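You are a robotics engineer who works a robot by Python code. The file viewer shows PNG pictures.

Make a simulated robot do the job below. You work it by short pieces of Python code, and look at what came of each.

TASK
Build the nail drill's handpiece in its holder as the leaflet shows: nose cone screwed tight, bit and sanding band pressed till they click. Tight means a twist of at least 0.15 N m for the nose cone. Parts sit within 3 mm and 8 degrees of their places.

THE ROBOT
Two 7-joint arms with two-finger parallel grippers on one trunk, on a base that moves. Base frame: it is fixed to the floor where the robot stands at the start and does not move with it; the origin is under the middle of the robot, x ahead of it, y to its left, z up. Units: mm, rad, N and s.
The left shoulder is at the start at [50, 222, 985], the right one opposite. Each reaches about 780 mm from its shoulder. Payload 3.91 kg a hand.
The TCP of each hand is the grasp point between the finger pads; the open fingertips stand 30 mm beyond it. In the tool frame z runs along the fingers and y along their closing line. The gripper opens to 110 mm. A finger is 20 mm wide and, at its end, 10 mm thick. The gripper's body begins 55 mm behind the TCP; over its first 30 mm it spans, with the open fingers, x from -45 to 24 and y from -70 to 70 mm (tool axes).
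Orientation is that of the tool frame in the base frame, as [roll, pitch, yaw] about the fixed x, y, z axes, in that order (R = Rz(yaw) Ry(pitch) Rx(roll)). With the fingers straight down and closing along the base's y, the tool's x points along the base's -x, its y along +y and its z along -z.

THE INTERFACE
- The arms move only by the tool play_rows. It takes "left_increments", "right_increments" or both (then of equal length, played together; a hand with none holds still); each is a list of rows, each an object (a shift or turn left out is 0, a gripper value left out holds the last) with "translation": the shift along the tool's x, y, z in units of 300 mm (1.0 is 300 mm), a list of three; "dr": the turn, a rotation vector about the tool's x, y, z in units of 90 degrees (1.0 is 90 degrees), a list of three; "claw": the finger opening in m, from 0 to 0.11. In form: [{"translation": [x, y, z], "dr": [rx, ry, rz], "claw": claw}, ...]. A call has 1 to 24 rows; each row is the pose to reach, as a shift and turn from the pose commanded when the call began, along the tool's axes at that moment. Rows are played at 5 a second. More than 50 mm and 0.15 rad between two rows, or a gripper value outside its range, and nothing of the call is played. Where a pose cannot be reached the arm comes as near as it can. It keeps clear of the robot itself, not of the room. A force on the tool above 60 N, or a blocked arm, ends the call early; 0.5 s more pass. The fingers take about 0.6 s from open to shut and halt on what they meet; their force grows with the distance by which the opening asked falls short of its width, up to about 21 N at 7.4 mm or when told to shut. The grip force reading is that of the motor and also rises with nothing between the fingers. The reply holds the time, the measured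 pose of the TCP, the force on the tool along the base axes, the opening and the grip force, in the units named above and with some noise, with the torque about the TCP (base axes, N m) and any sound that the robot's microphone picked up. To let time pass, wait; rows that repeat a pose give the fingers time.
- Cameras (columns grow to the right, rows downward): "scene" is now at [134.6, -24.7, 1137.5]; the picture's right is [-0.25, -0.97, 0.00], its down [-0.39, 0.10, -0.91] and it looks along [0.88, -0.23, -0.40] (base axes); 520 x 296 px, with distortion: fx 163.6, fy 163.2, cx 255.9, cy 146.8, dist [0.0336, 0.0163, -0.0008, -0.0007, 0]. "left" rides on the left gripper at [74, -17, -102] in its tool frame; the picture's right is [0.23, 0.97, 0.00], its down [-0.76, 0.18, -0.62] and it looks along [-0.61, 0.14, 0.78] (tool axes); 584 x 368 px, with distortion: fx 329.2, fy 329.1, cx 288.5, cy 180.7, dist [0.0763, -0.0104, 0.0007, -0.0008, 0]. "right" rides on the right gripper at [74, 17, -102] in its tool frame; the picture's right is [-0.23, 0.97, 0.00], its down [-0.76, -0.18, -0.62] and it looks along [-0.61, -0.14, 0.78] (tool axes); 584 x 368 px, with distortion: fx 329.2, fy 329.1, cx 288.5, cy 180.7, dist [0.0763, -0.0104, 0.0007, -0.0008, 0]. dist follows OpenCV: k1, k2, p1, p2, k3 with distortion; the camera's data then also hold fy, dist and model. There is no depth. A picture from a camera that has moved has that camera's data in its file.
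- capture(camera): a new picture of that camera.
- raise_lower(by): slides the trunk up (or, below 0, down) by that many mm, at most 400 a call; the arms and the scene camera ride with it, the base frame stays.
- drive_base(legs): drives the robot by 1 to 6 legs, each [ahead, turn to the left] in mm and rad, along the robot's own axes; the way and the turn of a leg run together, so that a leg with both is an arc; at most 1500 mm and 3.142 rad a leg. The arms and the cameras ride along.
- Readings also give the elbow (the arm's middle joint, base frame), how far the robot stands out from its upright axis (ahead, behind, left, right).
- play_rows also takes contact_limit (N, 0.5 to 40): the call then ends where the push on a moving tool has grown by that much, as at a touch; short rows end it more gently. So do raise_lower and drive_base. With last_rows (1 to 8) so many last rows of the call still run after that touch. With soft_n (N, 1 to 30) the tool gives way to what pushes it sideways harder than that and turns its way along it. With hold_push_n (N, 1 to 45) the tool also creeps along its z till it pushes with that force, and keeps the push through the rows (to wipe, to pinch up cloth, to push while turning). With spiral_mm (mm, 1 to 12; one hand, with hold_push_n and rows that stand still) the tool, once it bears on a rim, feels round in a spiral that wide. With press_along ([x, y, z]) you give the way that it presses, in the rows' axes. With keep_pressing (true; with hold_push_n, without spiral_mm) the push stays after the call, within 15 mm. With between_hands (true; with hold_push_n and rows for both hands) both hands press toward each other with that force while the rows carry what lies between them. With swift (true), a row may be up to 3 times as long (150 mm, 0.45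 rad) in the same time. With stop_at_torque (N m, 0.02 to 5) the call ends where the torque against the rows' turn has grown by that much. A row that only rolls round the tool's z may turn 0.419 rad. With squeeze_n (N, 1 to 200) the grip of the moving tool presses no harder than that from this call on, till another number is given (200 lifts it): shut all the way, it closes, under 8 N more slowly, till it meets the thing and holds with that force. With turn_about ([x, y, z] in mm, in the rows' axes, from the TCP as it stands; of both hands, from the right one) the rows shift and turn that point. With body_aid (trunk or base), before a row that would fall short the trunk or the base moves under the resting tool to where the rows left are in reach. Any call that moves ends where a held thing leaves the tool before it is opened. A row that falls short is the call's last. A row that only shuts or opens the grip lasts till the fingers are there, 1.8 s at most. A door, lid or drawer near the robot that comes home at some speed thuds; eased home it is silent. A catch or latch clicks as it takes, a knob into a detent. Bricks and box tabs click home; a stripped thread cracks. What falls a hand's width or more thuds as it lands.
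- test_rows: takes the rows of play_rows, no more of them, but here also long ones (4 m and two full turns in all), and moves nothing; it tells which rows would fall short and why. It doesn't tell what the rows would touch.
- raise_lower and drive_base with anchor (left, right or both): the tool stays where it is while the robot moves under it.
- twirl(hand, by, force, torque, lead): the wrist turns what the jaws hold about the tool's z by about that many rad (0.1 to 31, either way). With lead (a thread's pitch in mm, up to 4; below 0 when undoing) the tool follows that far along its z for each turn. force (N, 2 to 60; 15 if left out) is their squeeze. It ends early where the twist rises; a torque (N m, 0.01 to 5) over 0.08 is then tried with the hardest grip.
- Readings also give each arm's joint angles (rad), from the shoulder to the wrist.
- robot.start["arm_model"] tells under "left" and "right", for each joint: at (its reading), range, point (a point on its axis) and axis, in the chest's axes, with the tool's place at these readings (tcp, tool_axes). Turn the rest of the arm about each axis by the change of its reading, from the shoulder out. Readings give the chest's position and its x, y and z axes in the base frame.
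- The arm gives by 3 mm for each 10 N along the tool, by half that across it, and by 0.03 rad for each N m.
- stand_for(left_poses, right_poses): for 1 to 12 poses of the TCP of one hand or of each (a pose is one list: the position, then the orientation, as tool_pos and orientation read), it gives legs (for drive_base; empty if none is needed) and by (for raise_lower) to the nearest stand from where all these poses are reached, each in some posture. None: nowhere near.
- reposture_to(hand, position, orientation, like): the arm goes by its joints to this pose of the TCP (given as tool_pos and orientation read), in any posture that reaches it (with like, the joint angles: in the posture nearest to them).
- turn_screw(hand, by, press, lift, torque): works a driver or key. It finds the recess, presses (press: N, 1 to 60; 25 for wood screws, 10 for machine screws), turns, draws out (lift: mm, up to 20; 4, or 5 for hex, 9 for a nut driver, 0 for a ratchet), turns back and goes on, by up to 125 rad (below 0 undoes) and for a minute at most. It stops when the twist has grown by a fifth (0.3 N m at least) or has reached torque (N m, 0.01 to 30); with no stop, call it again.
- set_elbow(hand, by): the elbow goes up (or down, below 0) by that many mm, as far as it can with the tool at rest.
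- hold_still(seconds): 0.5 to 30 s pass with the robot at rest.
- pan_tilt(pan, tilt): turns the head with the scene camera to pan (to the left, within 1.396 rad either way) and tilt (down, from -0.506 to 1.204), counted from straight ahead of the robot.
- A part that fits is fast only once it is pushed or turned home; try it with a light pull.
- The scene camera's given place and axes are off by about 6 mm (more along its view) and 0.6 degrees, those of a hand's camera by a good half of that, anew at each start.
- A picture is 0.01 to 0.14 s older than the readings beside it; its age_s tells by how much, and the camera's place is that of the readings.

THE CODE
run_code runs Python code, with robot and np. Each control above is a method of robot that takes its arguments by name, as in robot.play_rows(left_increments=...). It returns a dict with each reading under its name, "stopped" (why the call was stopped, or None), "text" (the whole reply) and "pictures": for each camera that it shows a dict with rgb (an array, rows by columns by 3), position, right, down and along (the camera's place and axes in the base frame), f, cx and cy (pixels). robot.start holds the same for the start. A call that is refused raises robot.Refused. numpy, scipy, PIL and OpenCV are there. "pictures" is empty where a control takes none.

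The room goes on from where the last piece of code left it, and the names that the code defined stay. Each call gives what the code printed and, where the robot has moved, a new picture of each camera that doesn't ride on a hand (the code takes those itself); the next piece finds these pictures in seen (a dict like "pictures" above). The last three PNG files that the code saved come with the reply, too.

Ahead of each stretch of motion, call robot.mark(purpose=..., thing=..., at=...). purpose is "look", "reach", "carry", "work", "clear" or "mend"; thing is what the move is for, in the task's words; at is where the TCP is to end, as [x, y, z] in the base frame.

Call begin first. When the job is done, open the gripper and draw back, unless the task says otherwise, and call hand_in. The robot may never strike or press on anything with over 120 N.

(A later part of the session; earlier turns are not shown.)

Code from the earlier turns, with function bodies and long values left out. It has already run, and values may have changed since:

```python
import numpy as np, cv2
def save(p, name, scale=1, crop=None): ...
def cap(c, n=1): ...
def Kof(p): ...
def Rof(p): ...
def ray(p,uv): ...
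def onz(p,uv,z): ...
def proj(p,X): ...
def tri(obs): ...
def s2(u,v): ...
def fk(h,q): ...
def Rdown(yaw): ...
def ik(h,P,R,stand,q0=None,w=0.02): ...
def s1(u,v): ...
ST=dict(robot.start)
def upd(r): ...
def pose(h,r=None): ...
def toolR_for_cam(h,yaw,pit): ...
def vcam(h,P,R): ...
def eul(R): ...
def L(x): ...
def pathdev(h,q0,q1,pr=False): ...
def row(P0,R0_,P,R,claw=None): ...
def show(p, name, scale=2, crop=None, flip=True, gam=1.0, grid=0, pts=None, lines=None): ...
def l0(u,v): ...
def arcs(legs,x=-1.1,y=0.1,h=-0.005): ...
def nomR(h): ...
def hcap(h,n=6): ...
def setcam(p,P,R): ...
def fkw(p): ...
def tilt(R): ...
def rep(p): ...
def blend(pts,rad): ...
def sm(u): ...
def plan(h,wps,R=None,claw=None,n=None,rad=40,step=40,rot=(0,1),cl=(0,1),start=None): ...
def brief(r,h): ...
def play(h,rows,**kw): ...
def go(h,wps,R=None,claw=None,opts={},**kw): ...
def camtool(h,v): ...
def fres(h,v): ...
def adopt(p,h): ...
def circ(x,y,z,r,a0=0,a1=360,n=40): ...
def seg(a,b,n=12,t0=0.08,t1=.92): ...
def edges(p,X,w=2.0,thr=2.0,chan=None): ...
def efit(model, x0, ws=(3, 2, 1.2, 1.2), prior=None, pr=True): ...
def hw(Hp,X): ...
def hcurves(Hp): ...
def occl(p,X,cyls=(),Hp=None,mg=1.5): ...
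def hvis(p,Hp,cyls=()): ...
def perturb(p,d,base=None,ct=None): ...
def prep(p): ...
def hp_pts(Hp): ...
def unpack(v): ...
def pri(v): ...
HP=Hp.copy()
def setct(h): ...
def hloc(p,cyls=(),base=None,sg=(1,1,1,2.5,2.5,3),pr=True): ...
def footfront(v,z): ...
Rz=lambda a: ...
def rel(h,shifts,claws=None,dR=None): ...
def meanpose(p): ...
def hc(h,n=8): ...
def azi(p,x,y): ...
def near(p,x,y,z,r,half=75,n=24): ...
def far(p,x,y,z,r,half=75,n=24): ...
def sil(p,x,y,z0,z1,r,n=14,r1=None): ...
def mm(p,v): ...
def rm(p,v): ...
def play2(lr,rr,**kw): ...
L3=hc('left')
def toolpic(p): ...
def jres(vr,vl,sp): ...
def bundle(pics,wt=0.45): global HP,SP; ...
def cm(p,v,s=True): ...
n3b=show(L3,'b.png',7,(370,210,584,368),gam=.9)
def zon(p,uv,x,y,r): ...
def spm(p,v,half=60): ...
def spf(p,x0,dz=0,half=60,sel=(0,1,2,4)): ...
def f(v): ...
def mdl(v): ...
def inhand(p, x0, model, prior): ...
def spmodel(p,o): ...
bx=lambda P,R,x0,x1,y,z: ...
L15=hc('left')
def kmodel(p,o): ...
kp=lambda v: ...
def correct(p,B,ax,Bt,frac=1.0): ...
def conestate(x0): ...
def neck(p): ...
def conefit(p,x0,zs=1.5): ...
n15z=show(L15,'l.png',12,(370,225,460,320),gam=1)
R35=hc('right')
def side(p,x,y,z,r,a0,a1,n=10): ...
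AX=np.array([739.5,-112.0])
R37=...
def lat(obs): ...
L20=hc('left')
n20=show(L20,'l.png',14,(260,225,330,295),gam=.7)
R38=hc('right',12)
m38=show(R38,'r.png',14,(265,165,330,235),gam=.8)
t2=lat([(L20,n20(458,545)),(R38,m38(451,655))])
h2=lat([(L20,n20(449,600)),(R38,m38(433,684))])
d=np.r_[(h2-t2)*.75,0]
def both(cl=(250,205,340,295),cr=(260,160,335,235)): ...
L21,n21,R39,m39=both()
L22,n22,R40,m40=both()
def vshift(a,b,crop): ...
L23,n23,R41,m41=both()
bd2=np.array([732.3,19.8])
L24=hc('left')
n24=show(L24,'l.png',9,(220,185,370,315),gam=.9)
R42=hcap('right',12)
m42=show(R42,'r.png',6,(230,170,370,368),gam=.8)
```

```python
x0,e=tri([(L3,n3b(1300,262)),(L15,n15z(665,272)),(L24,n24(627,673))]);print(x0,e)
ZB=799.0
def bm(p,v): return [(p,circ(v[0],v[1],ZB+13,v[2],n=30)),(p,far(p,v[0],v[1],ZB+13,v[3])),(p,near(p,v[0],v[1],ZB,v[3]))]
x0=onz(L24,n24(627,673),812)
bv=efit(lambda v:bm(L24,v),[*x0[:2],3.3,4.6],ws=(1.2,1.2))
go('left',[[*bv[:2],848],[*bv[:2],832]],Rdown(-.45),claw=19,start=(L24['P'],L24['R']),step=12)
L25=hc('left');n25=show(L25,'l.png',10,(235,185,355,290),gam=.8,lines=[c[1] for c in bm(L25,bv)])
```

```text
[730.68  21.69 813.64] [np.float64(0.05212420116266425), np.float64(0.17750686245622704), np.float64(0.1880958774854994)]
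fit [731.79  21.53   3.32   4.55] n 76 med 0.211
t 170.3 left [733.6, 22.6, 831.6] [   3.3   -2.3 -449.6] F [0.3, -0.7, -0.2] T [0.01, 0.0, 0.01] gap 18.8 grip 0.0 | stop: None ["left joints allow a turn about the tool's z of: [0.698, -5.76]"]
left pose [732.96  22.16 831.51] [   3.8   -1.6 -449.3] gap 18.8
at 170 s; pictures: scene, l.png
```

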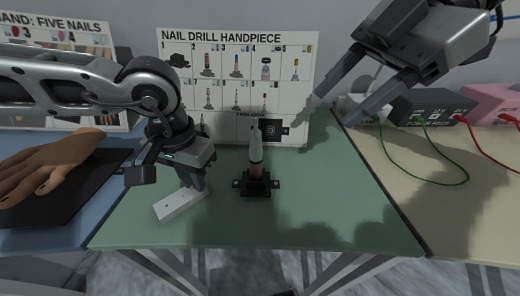

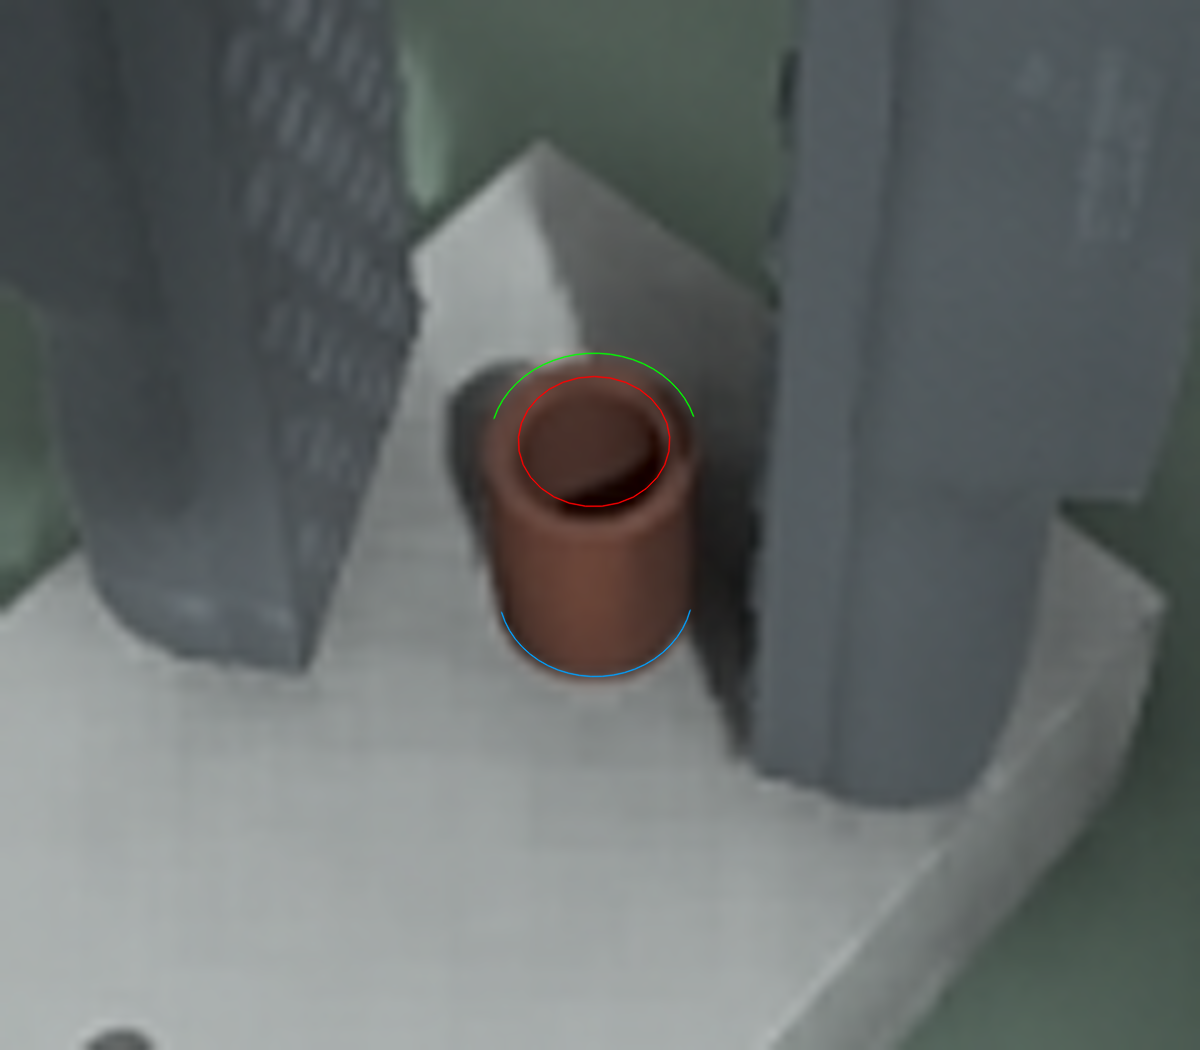

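```python
bv2=efit(lambda v:bm(L25,v),bv,ws=(2,1.2,1.2));t_=(np.r_[bv2[:2],ZB]-L25['P'])@L25['R'];print(t_)
d=L25['R']@np.array([t_[0]*.6,t_[1],0])
play('left',rel('left',[d,d],[15.5,0]))
L26=hc('left');zb_t=L26['P'][2]-ZB
def bmodel(p,o): a=azi(p,o[0],o[1]);return [circ(o[0],o[1],o[2]+13,bv2[2],a-220,a+40,24),circ(o[0],o[1],o[2],bv2[3],a-70,a+35,16)]
bp=lambda v:np.tile([(v[2]-zb_t)*1.5,v[3]*.01,v[4]*.02],4)
bh,ln=inhand(L26,[t_[0]*.4,0,zb_t,0,0],bmodel,bp);show(L26,'a.png',10,(235,185,355,290),gam=.7,lines=ln)
dtop,e=tri([(L23,n23(460,235)),(R42,m42(398,113))]);print('drum top',dtop,e,lat([(L23,n23(460,235)),(R42,m42(398,113))]))
if 7<ST['left_finger_gap']<10:
    Rt=Rdown(-.45);Pt=np.r_[dtop[:2],964.3+5]-Rt@bh[:3]
    robot.mark(purpose='carry',thing='sanding band',at=L(Pt-[0,0,18]))
    rows=plan('left',[L26['P']+[0,0,130],[737,-70,Pt[2]+18],Pt+[0,0,18],Pt],Rt,start=(L26['P'],L26['R']),rad=60,step=26)
    play('left',rows)
    L27,n27,R43,m43=both(cr=(260,140,335,215))
    bh2,ln=inhand(L27,bh,bmodel,bp);B=L27['P']+L27['R']@bh2[:3];print('band bottom',B)
    n27=show(L27,'l.png',11,(250,205,340,305),gam=.7,lines=ln+[circ(*dtop[:2],951.3,4.42)])
```

```text
fit [731.41  21.75   3.27   4.53] n 74 med 0.248
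[ 1.35 -1.06 32.5 ]
t 171.2 left [731.7, 21.0, 831.8] [   3.3   -2.3 -449.6] F [0.2, 1.0, -1.0] T [0.01, 0.0, 0.01] gap 7.8 grip 20.6 | stop: None ["left joints allow a turn about the tool's z of: [0.698, -5.76]"]
left pose [731.74  21.18 832.07] [   4.3   -1.7 -449.9] gap 7.8
fit [ -0.24   0.23  33.08 -13.07   8.84] n 48 med 0.112
drum top [ 739.63 -111.27  963.39] [np.float64(0.019143246770539517), np.float64(0.019143246770679835)] [ 739.65 -111.28]
t 175.0 left [739.0, -111.5, 1001.5] [   2.1   -0.3 -449.6] F [1.1, -0.1, -0.6] T [0.02, -0.01, 0.0] gap 7.4 grip 21.0 | stop: None ["left joints allow a turn about the tool's z of: [0.873, -4.712]"]
left pose [ 739.6  -110.66 1001.11] [   1.9    0.4 -448.6] gap 7.4
tool [ 740.04 -110.71 1000.57] [   2.     1.  -448.7]
fit [-0.19  0.22 33.06  2.47  3.53] n 49 med 0.191
band bottom [ 740.37 -110.56  967.51]
at 175 s; pictures: scene, a.png, r.png, l.png
```

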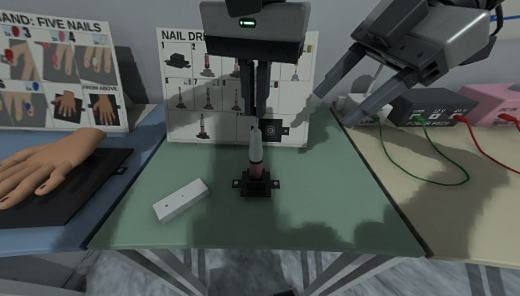

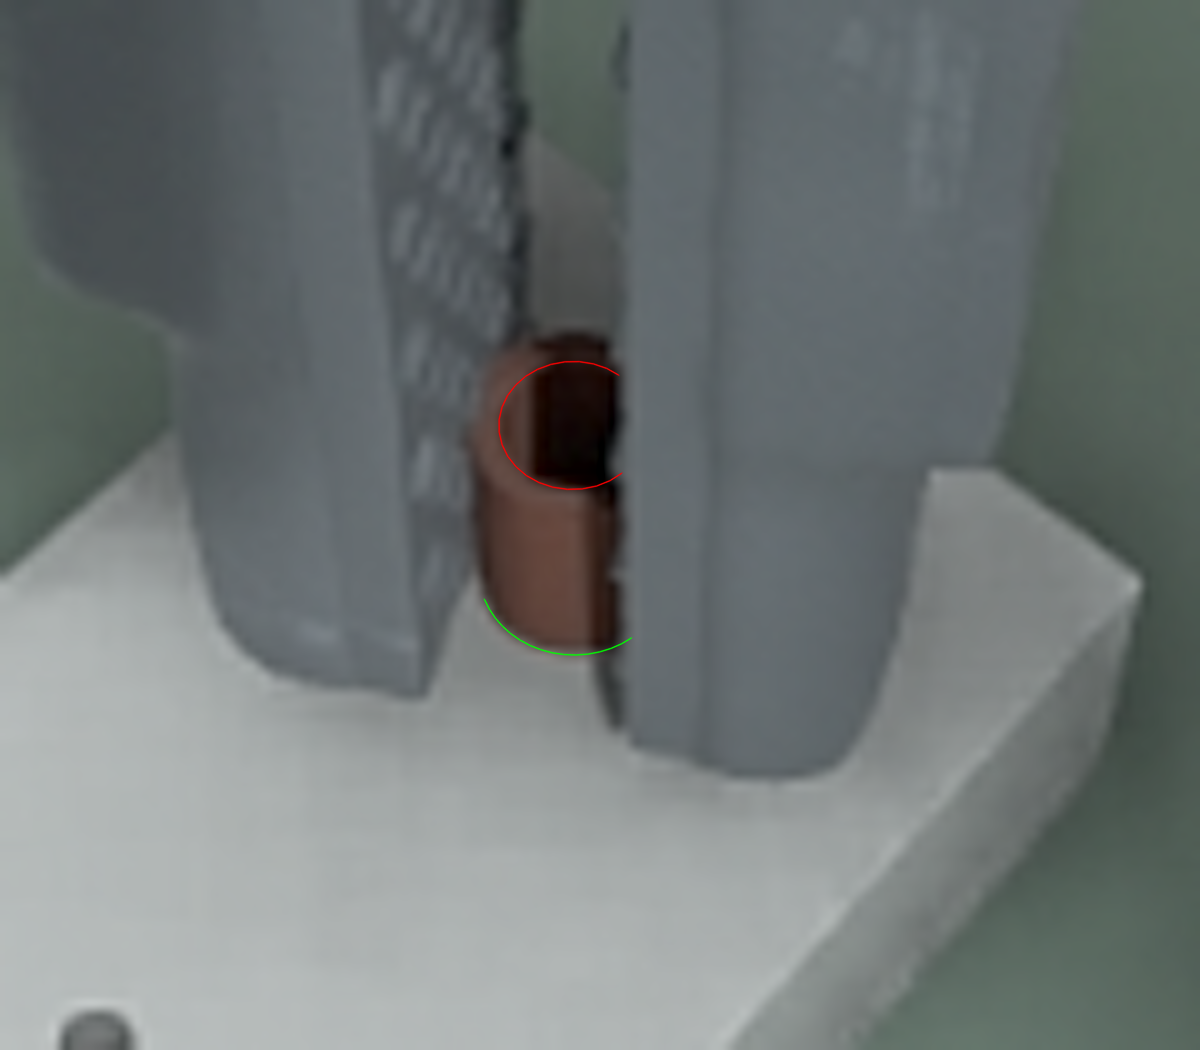

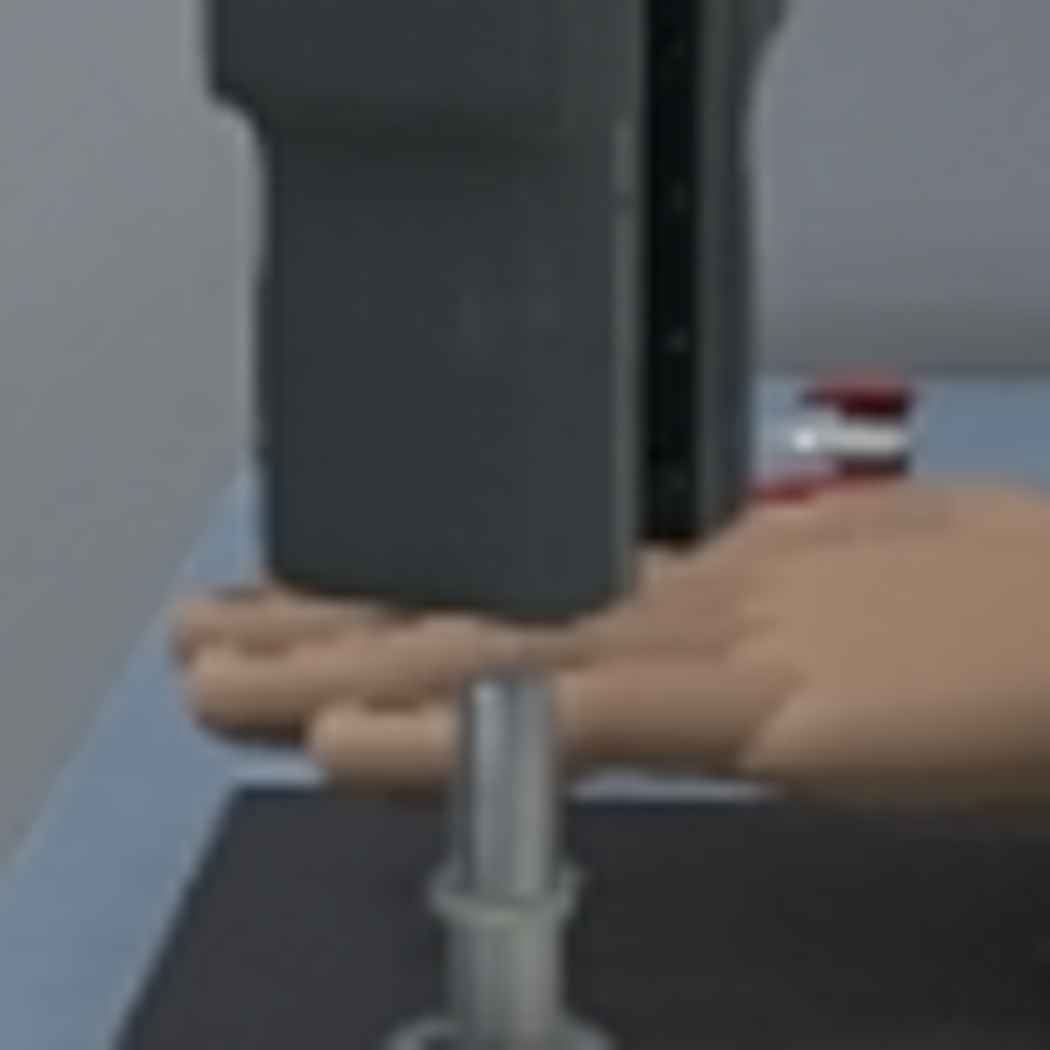

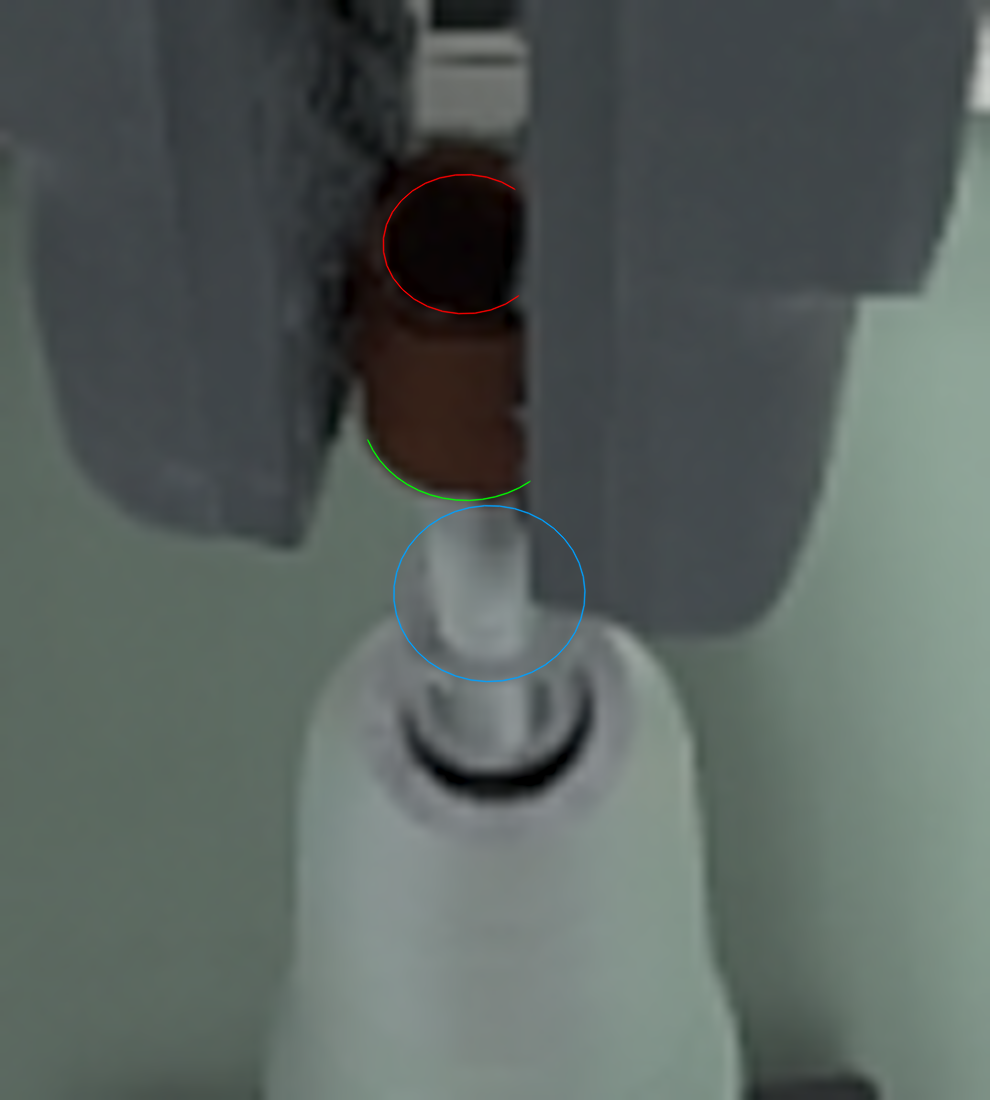

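```python
d=np.array([-0.7,-0.75,0])
r=play('left',rel('left',[d+[0,0,-z] for z in (1,2.5,4,5.5,7,9,11,13,15,17,19,21)]),contact_limit=3)
L28,n28,R44,m44=both()
bh3,ln=inhand(L28,bh2,bmodel,bp);B=L28['P']+L28['R']@bh3[:3];print('band bottom',B)
```

```text
t 178.2 left [737.9, -111.2, 982.6] [   3.9   -1.2 -449.6] F [-0.1, 0.1, 1.0] T [-0.01, -0.03, -0.01] gap 7.4 grip 20.7 | stop: stopped in row 12 (left hand): the force on the tool changed by as much as was asked; the commanded pose now lies on the row's line, as far along as the tool got ["left joints allow a turn about the tool's z of: [0.873, -4.887]", 'heard: snap', "stopped in row 12 (left hand): the force on the tool changed by as much as was asked; the commanded pose now lies on the row's line, as far along as the tool got"]
left pose [ 738.11 -111.47  982.31] [   3.3    0.7 -449.6] gap 7.4
tool [ 738.36 -111.85  982.25] [   3.3    0.3 -450. ]
fit [ -0.31   0.4   33.07 -20.07   3.1 ] n 41 med 0.15
band bottom [ 738.92 -111.62  949.18]
at 178 s; pictures: scene, l.png, r.png
```

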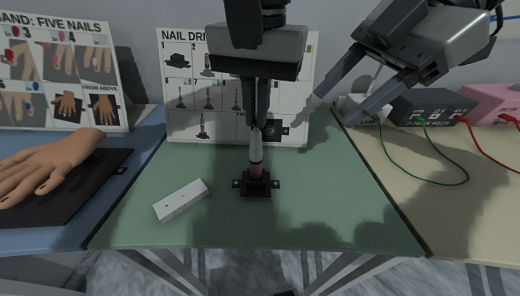

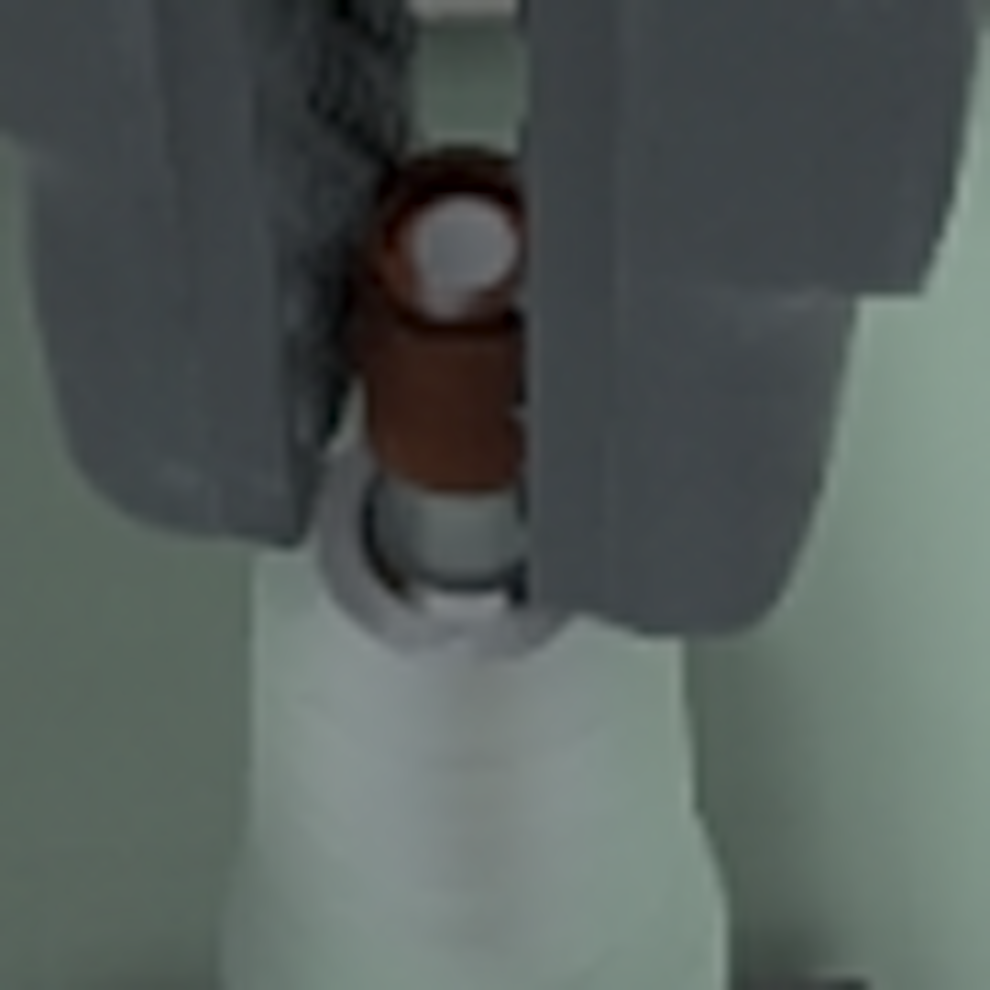

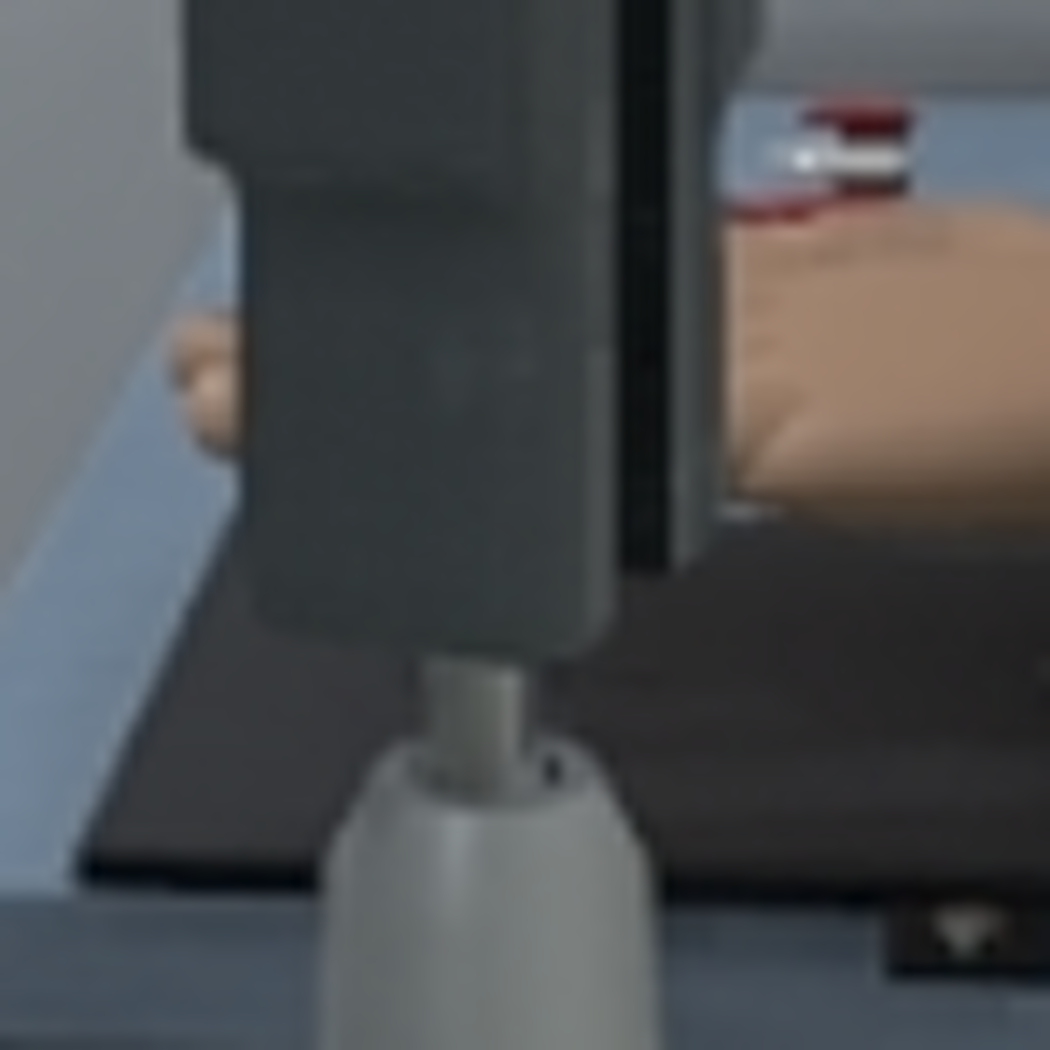

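```python
robot.mark(purpose='work',thing='sanding band',at=L(L28['P']+[0,0,3]))
r=play('left',rel('left',[[0.3,0.4,z] for z in (1.2,2.4,3.6,3.6)]),contact_limit=2.5)
L29,n29,R45,m45=both();print('ring rose px',vshift(R44,R45,(289,285,304,308)))
```

```text
t 179.1 left [737.6, -112.0, 983.6] [   2.1   -0.3 -449.6] F [-0.1, -0.5, -1.6] T [0.01, -0.01, 0.03] gap 7.4 grip 20.6 | stop: None ["left joints allow a turn about the tool's z of: [0.873, -4.887]"]
left pose [ 738.42 -111.43  984.9 ] [   2.1    0.4 -448.7] gap 7.4
tool [ 738.42 -111.75  984.95] [   2.9    0.4 -450.6]
ring rose px 1.9
at 179 s; pictures: scene, l.png, r.png
```

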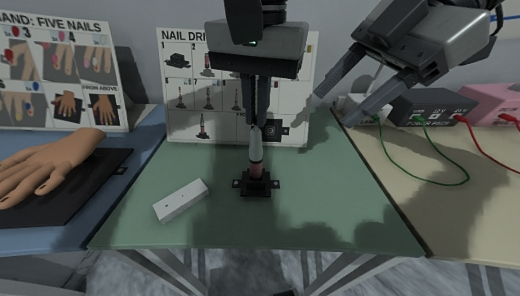

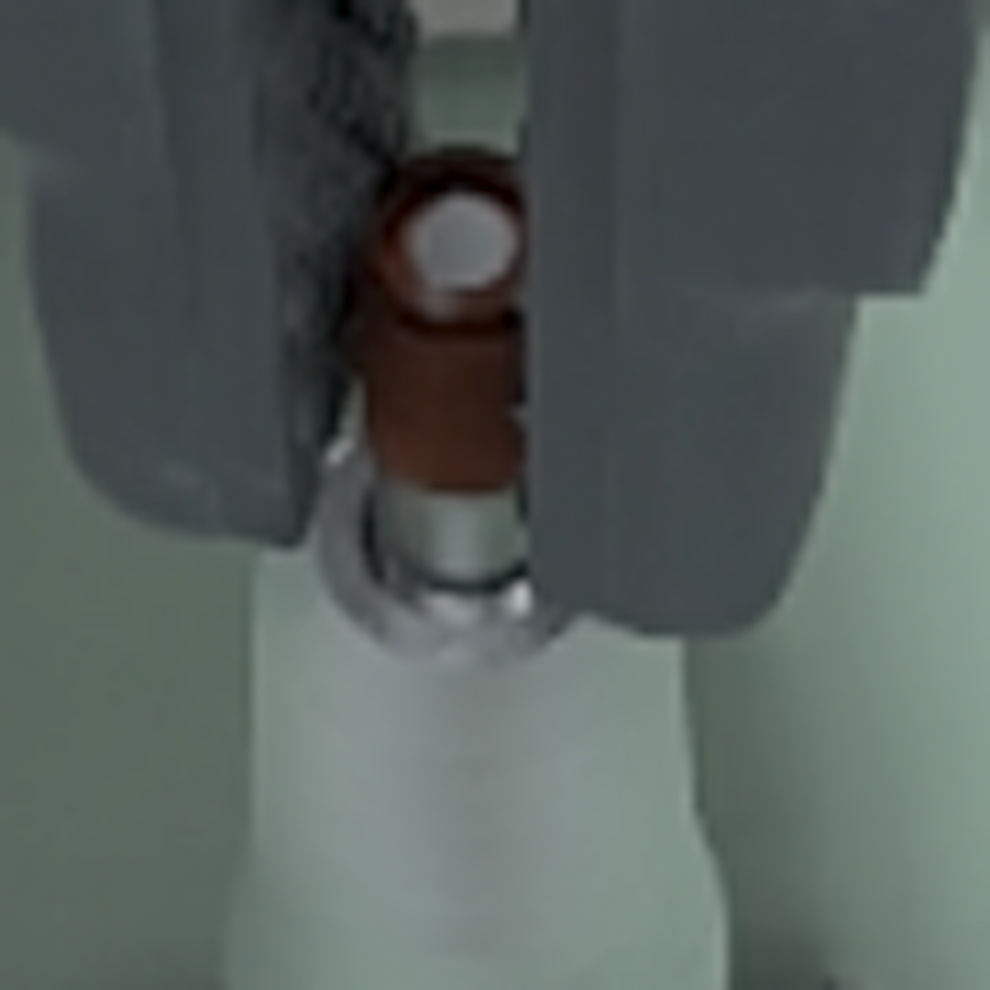

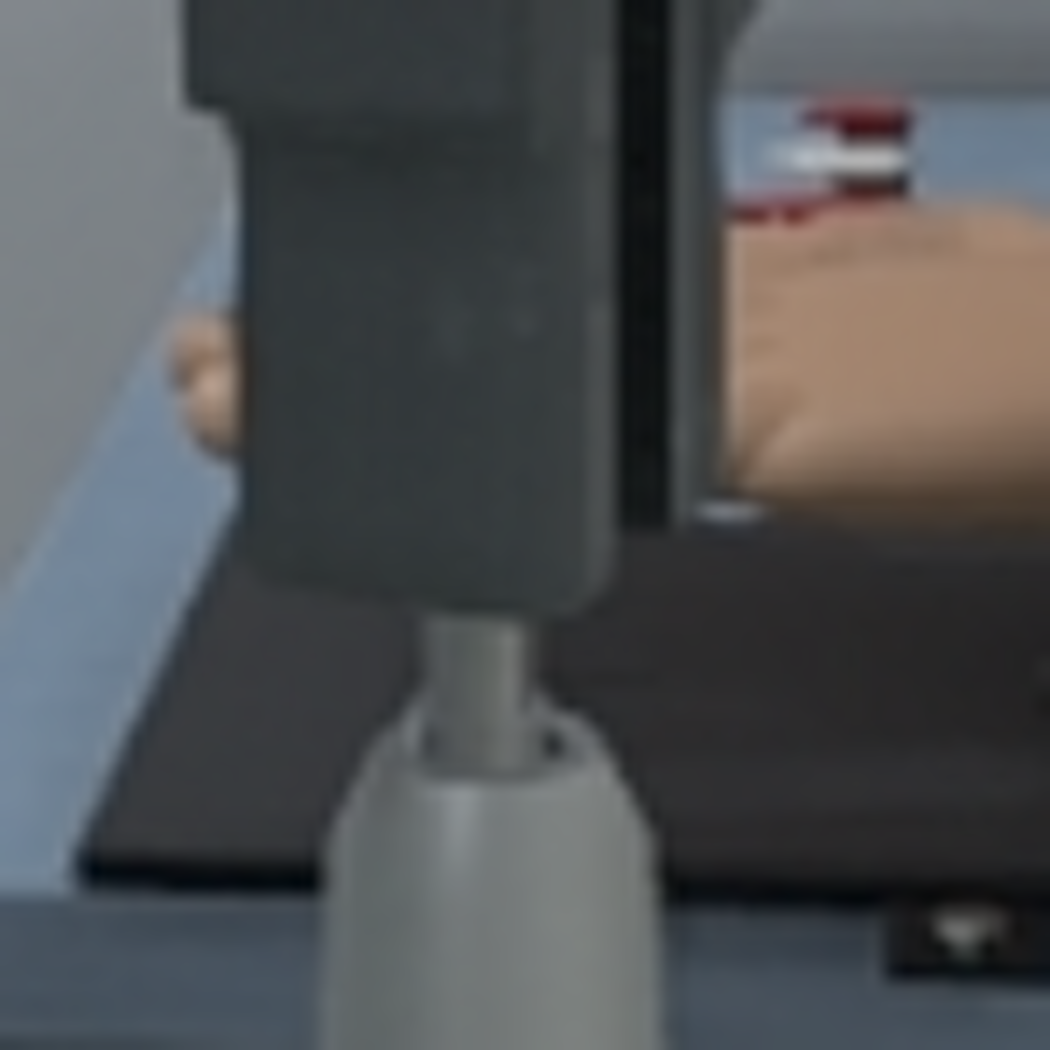

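```python
robot.mark(purpose='work',thing='sanding band',at=L(L28['P']))
r=play('left',rel('left',[[0.6,0,-z] for z in (2,3.5,5,6.5,8)]),contact_limit=4)
robot.mark(purpose='clear',thing='handpiece',at=[690,110,1040])
play('left',rel('left',[[0,0,0]],[40]))
P_=pose('left')[0]
go('left',[P_+[0,0,50],[690,110,1040]],claw=80,rad=22,step=36,cl=(.35,.9))
R46=hcap('right',12);setcam(R46,R37['P'],R37['R']);print('ring px vs before',vshift(R35,R46,(289,285,304,308)))
A=HP[:2]
show(R46,'r.png',6,(230,165,370,368),gam=.8,lines=[np.array([[*A,815],[*A,975]])])
S9=cap('scene',8);show(S9,'s.png',3,flip=False,gam=.7)
print('top',lat([(R46,m42(398,113)),(L23,n23(460,235))]),A)
```

```text
t 180.6 left [738.7, -111.5, 982.9] [   2.1   -0.3 -449.6] F [-0.1, -0.1, 1.0] T [-0.04, -0.02, -0.04] gap 7.4 grip 21.1 | stop: stopped in row 5 (left hand): the force on the tool changed by as much as was asked; the commanded pose now lies on the row's line, as far along as the tool got ["left joints allow a turn about the tool's z of: [0.873, -4.887]", "stopped in row 5 (left hand): the force on the tool changed by as much as was asked; the commanded pose now lies on the row's line, as far along as the tool got"]
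t 181.2 left [738.6, -111.5, 982.8] [   2.1   -0.3 -449.6] F [-0.3, 0.3, 0.2] T [0.0, -0.03, -0.01] gap 39.8 grip 0.0 | stop: None ["left joints allow a turn about the tool's z of: [0.873, -4.887]"]
t 184.1 left [691.5, 109.9, 1040.4] [  -5.1    3.2 -454.6] F [1.1, 0.8, -1.1] T [-0.01, -0.01, 0.02] gap 79.7 grip 0.1 | stop: None ["left joints allow a turn about the tool's z of: [0.524, -5.934]"]
ring px vs before 0.3
top [ 739.65 -111.28] [ 739.54 -112.12]
at 184 s; pictures: scene, r.png, s.png
```

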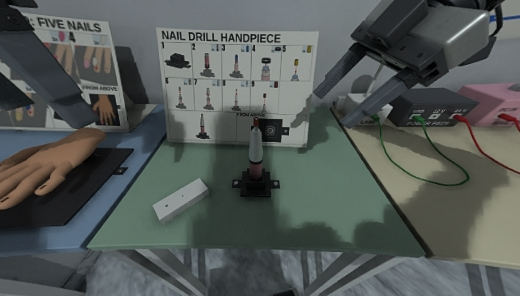

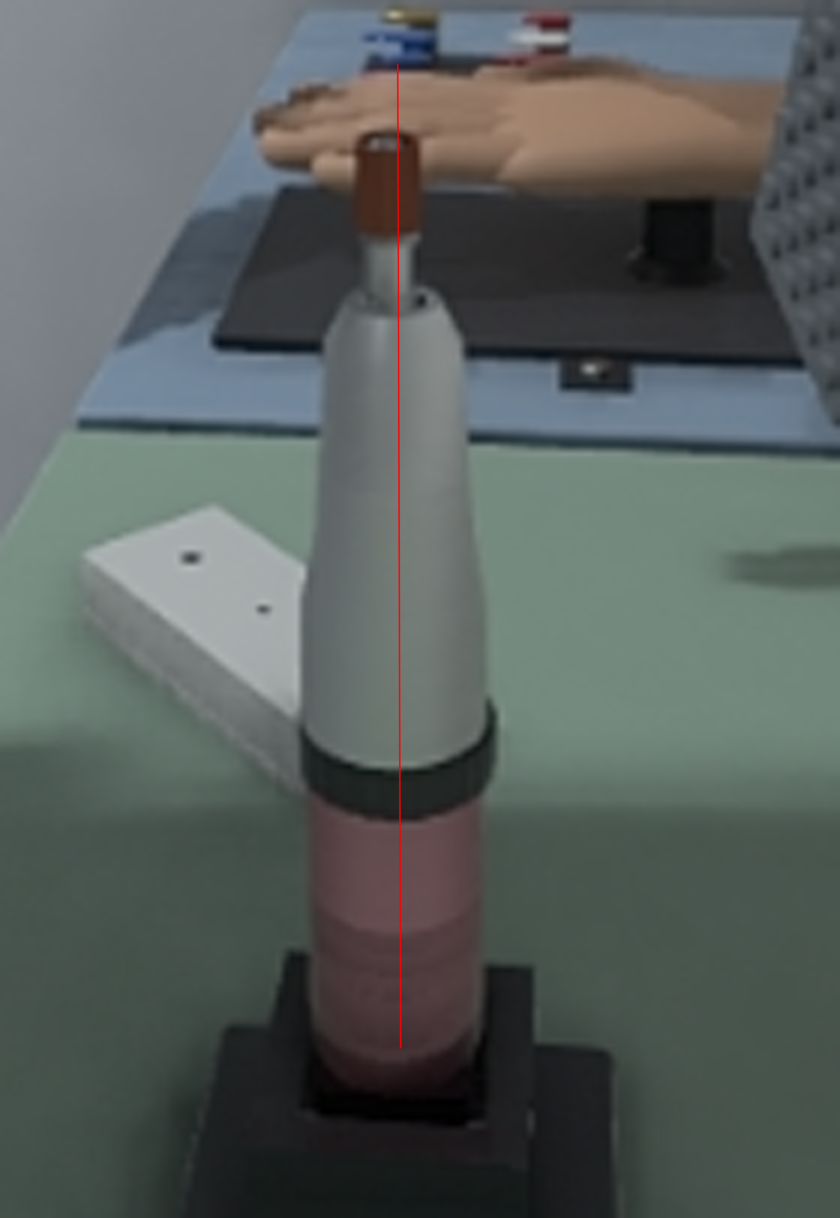

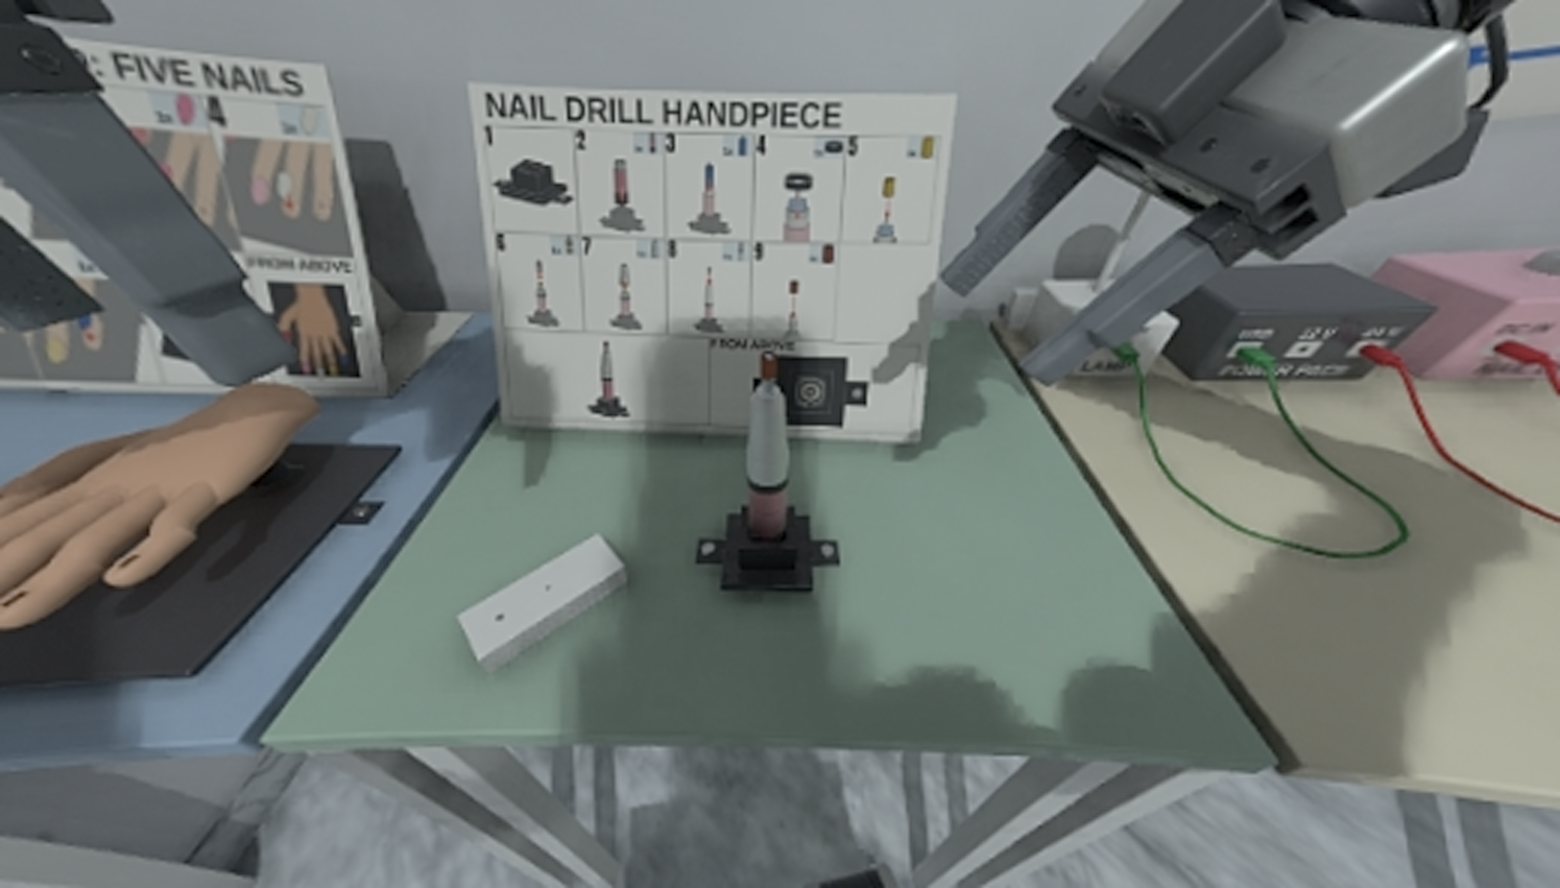

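Request:
hand_in()

```text
Handed in.
```

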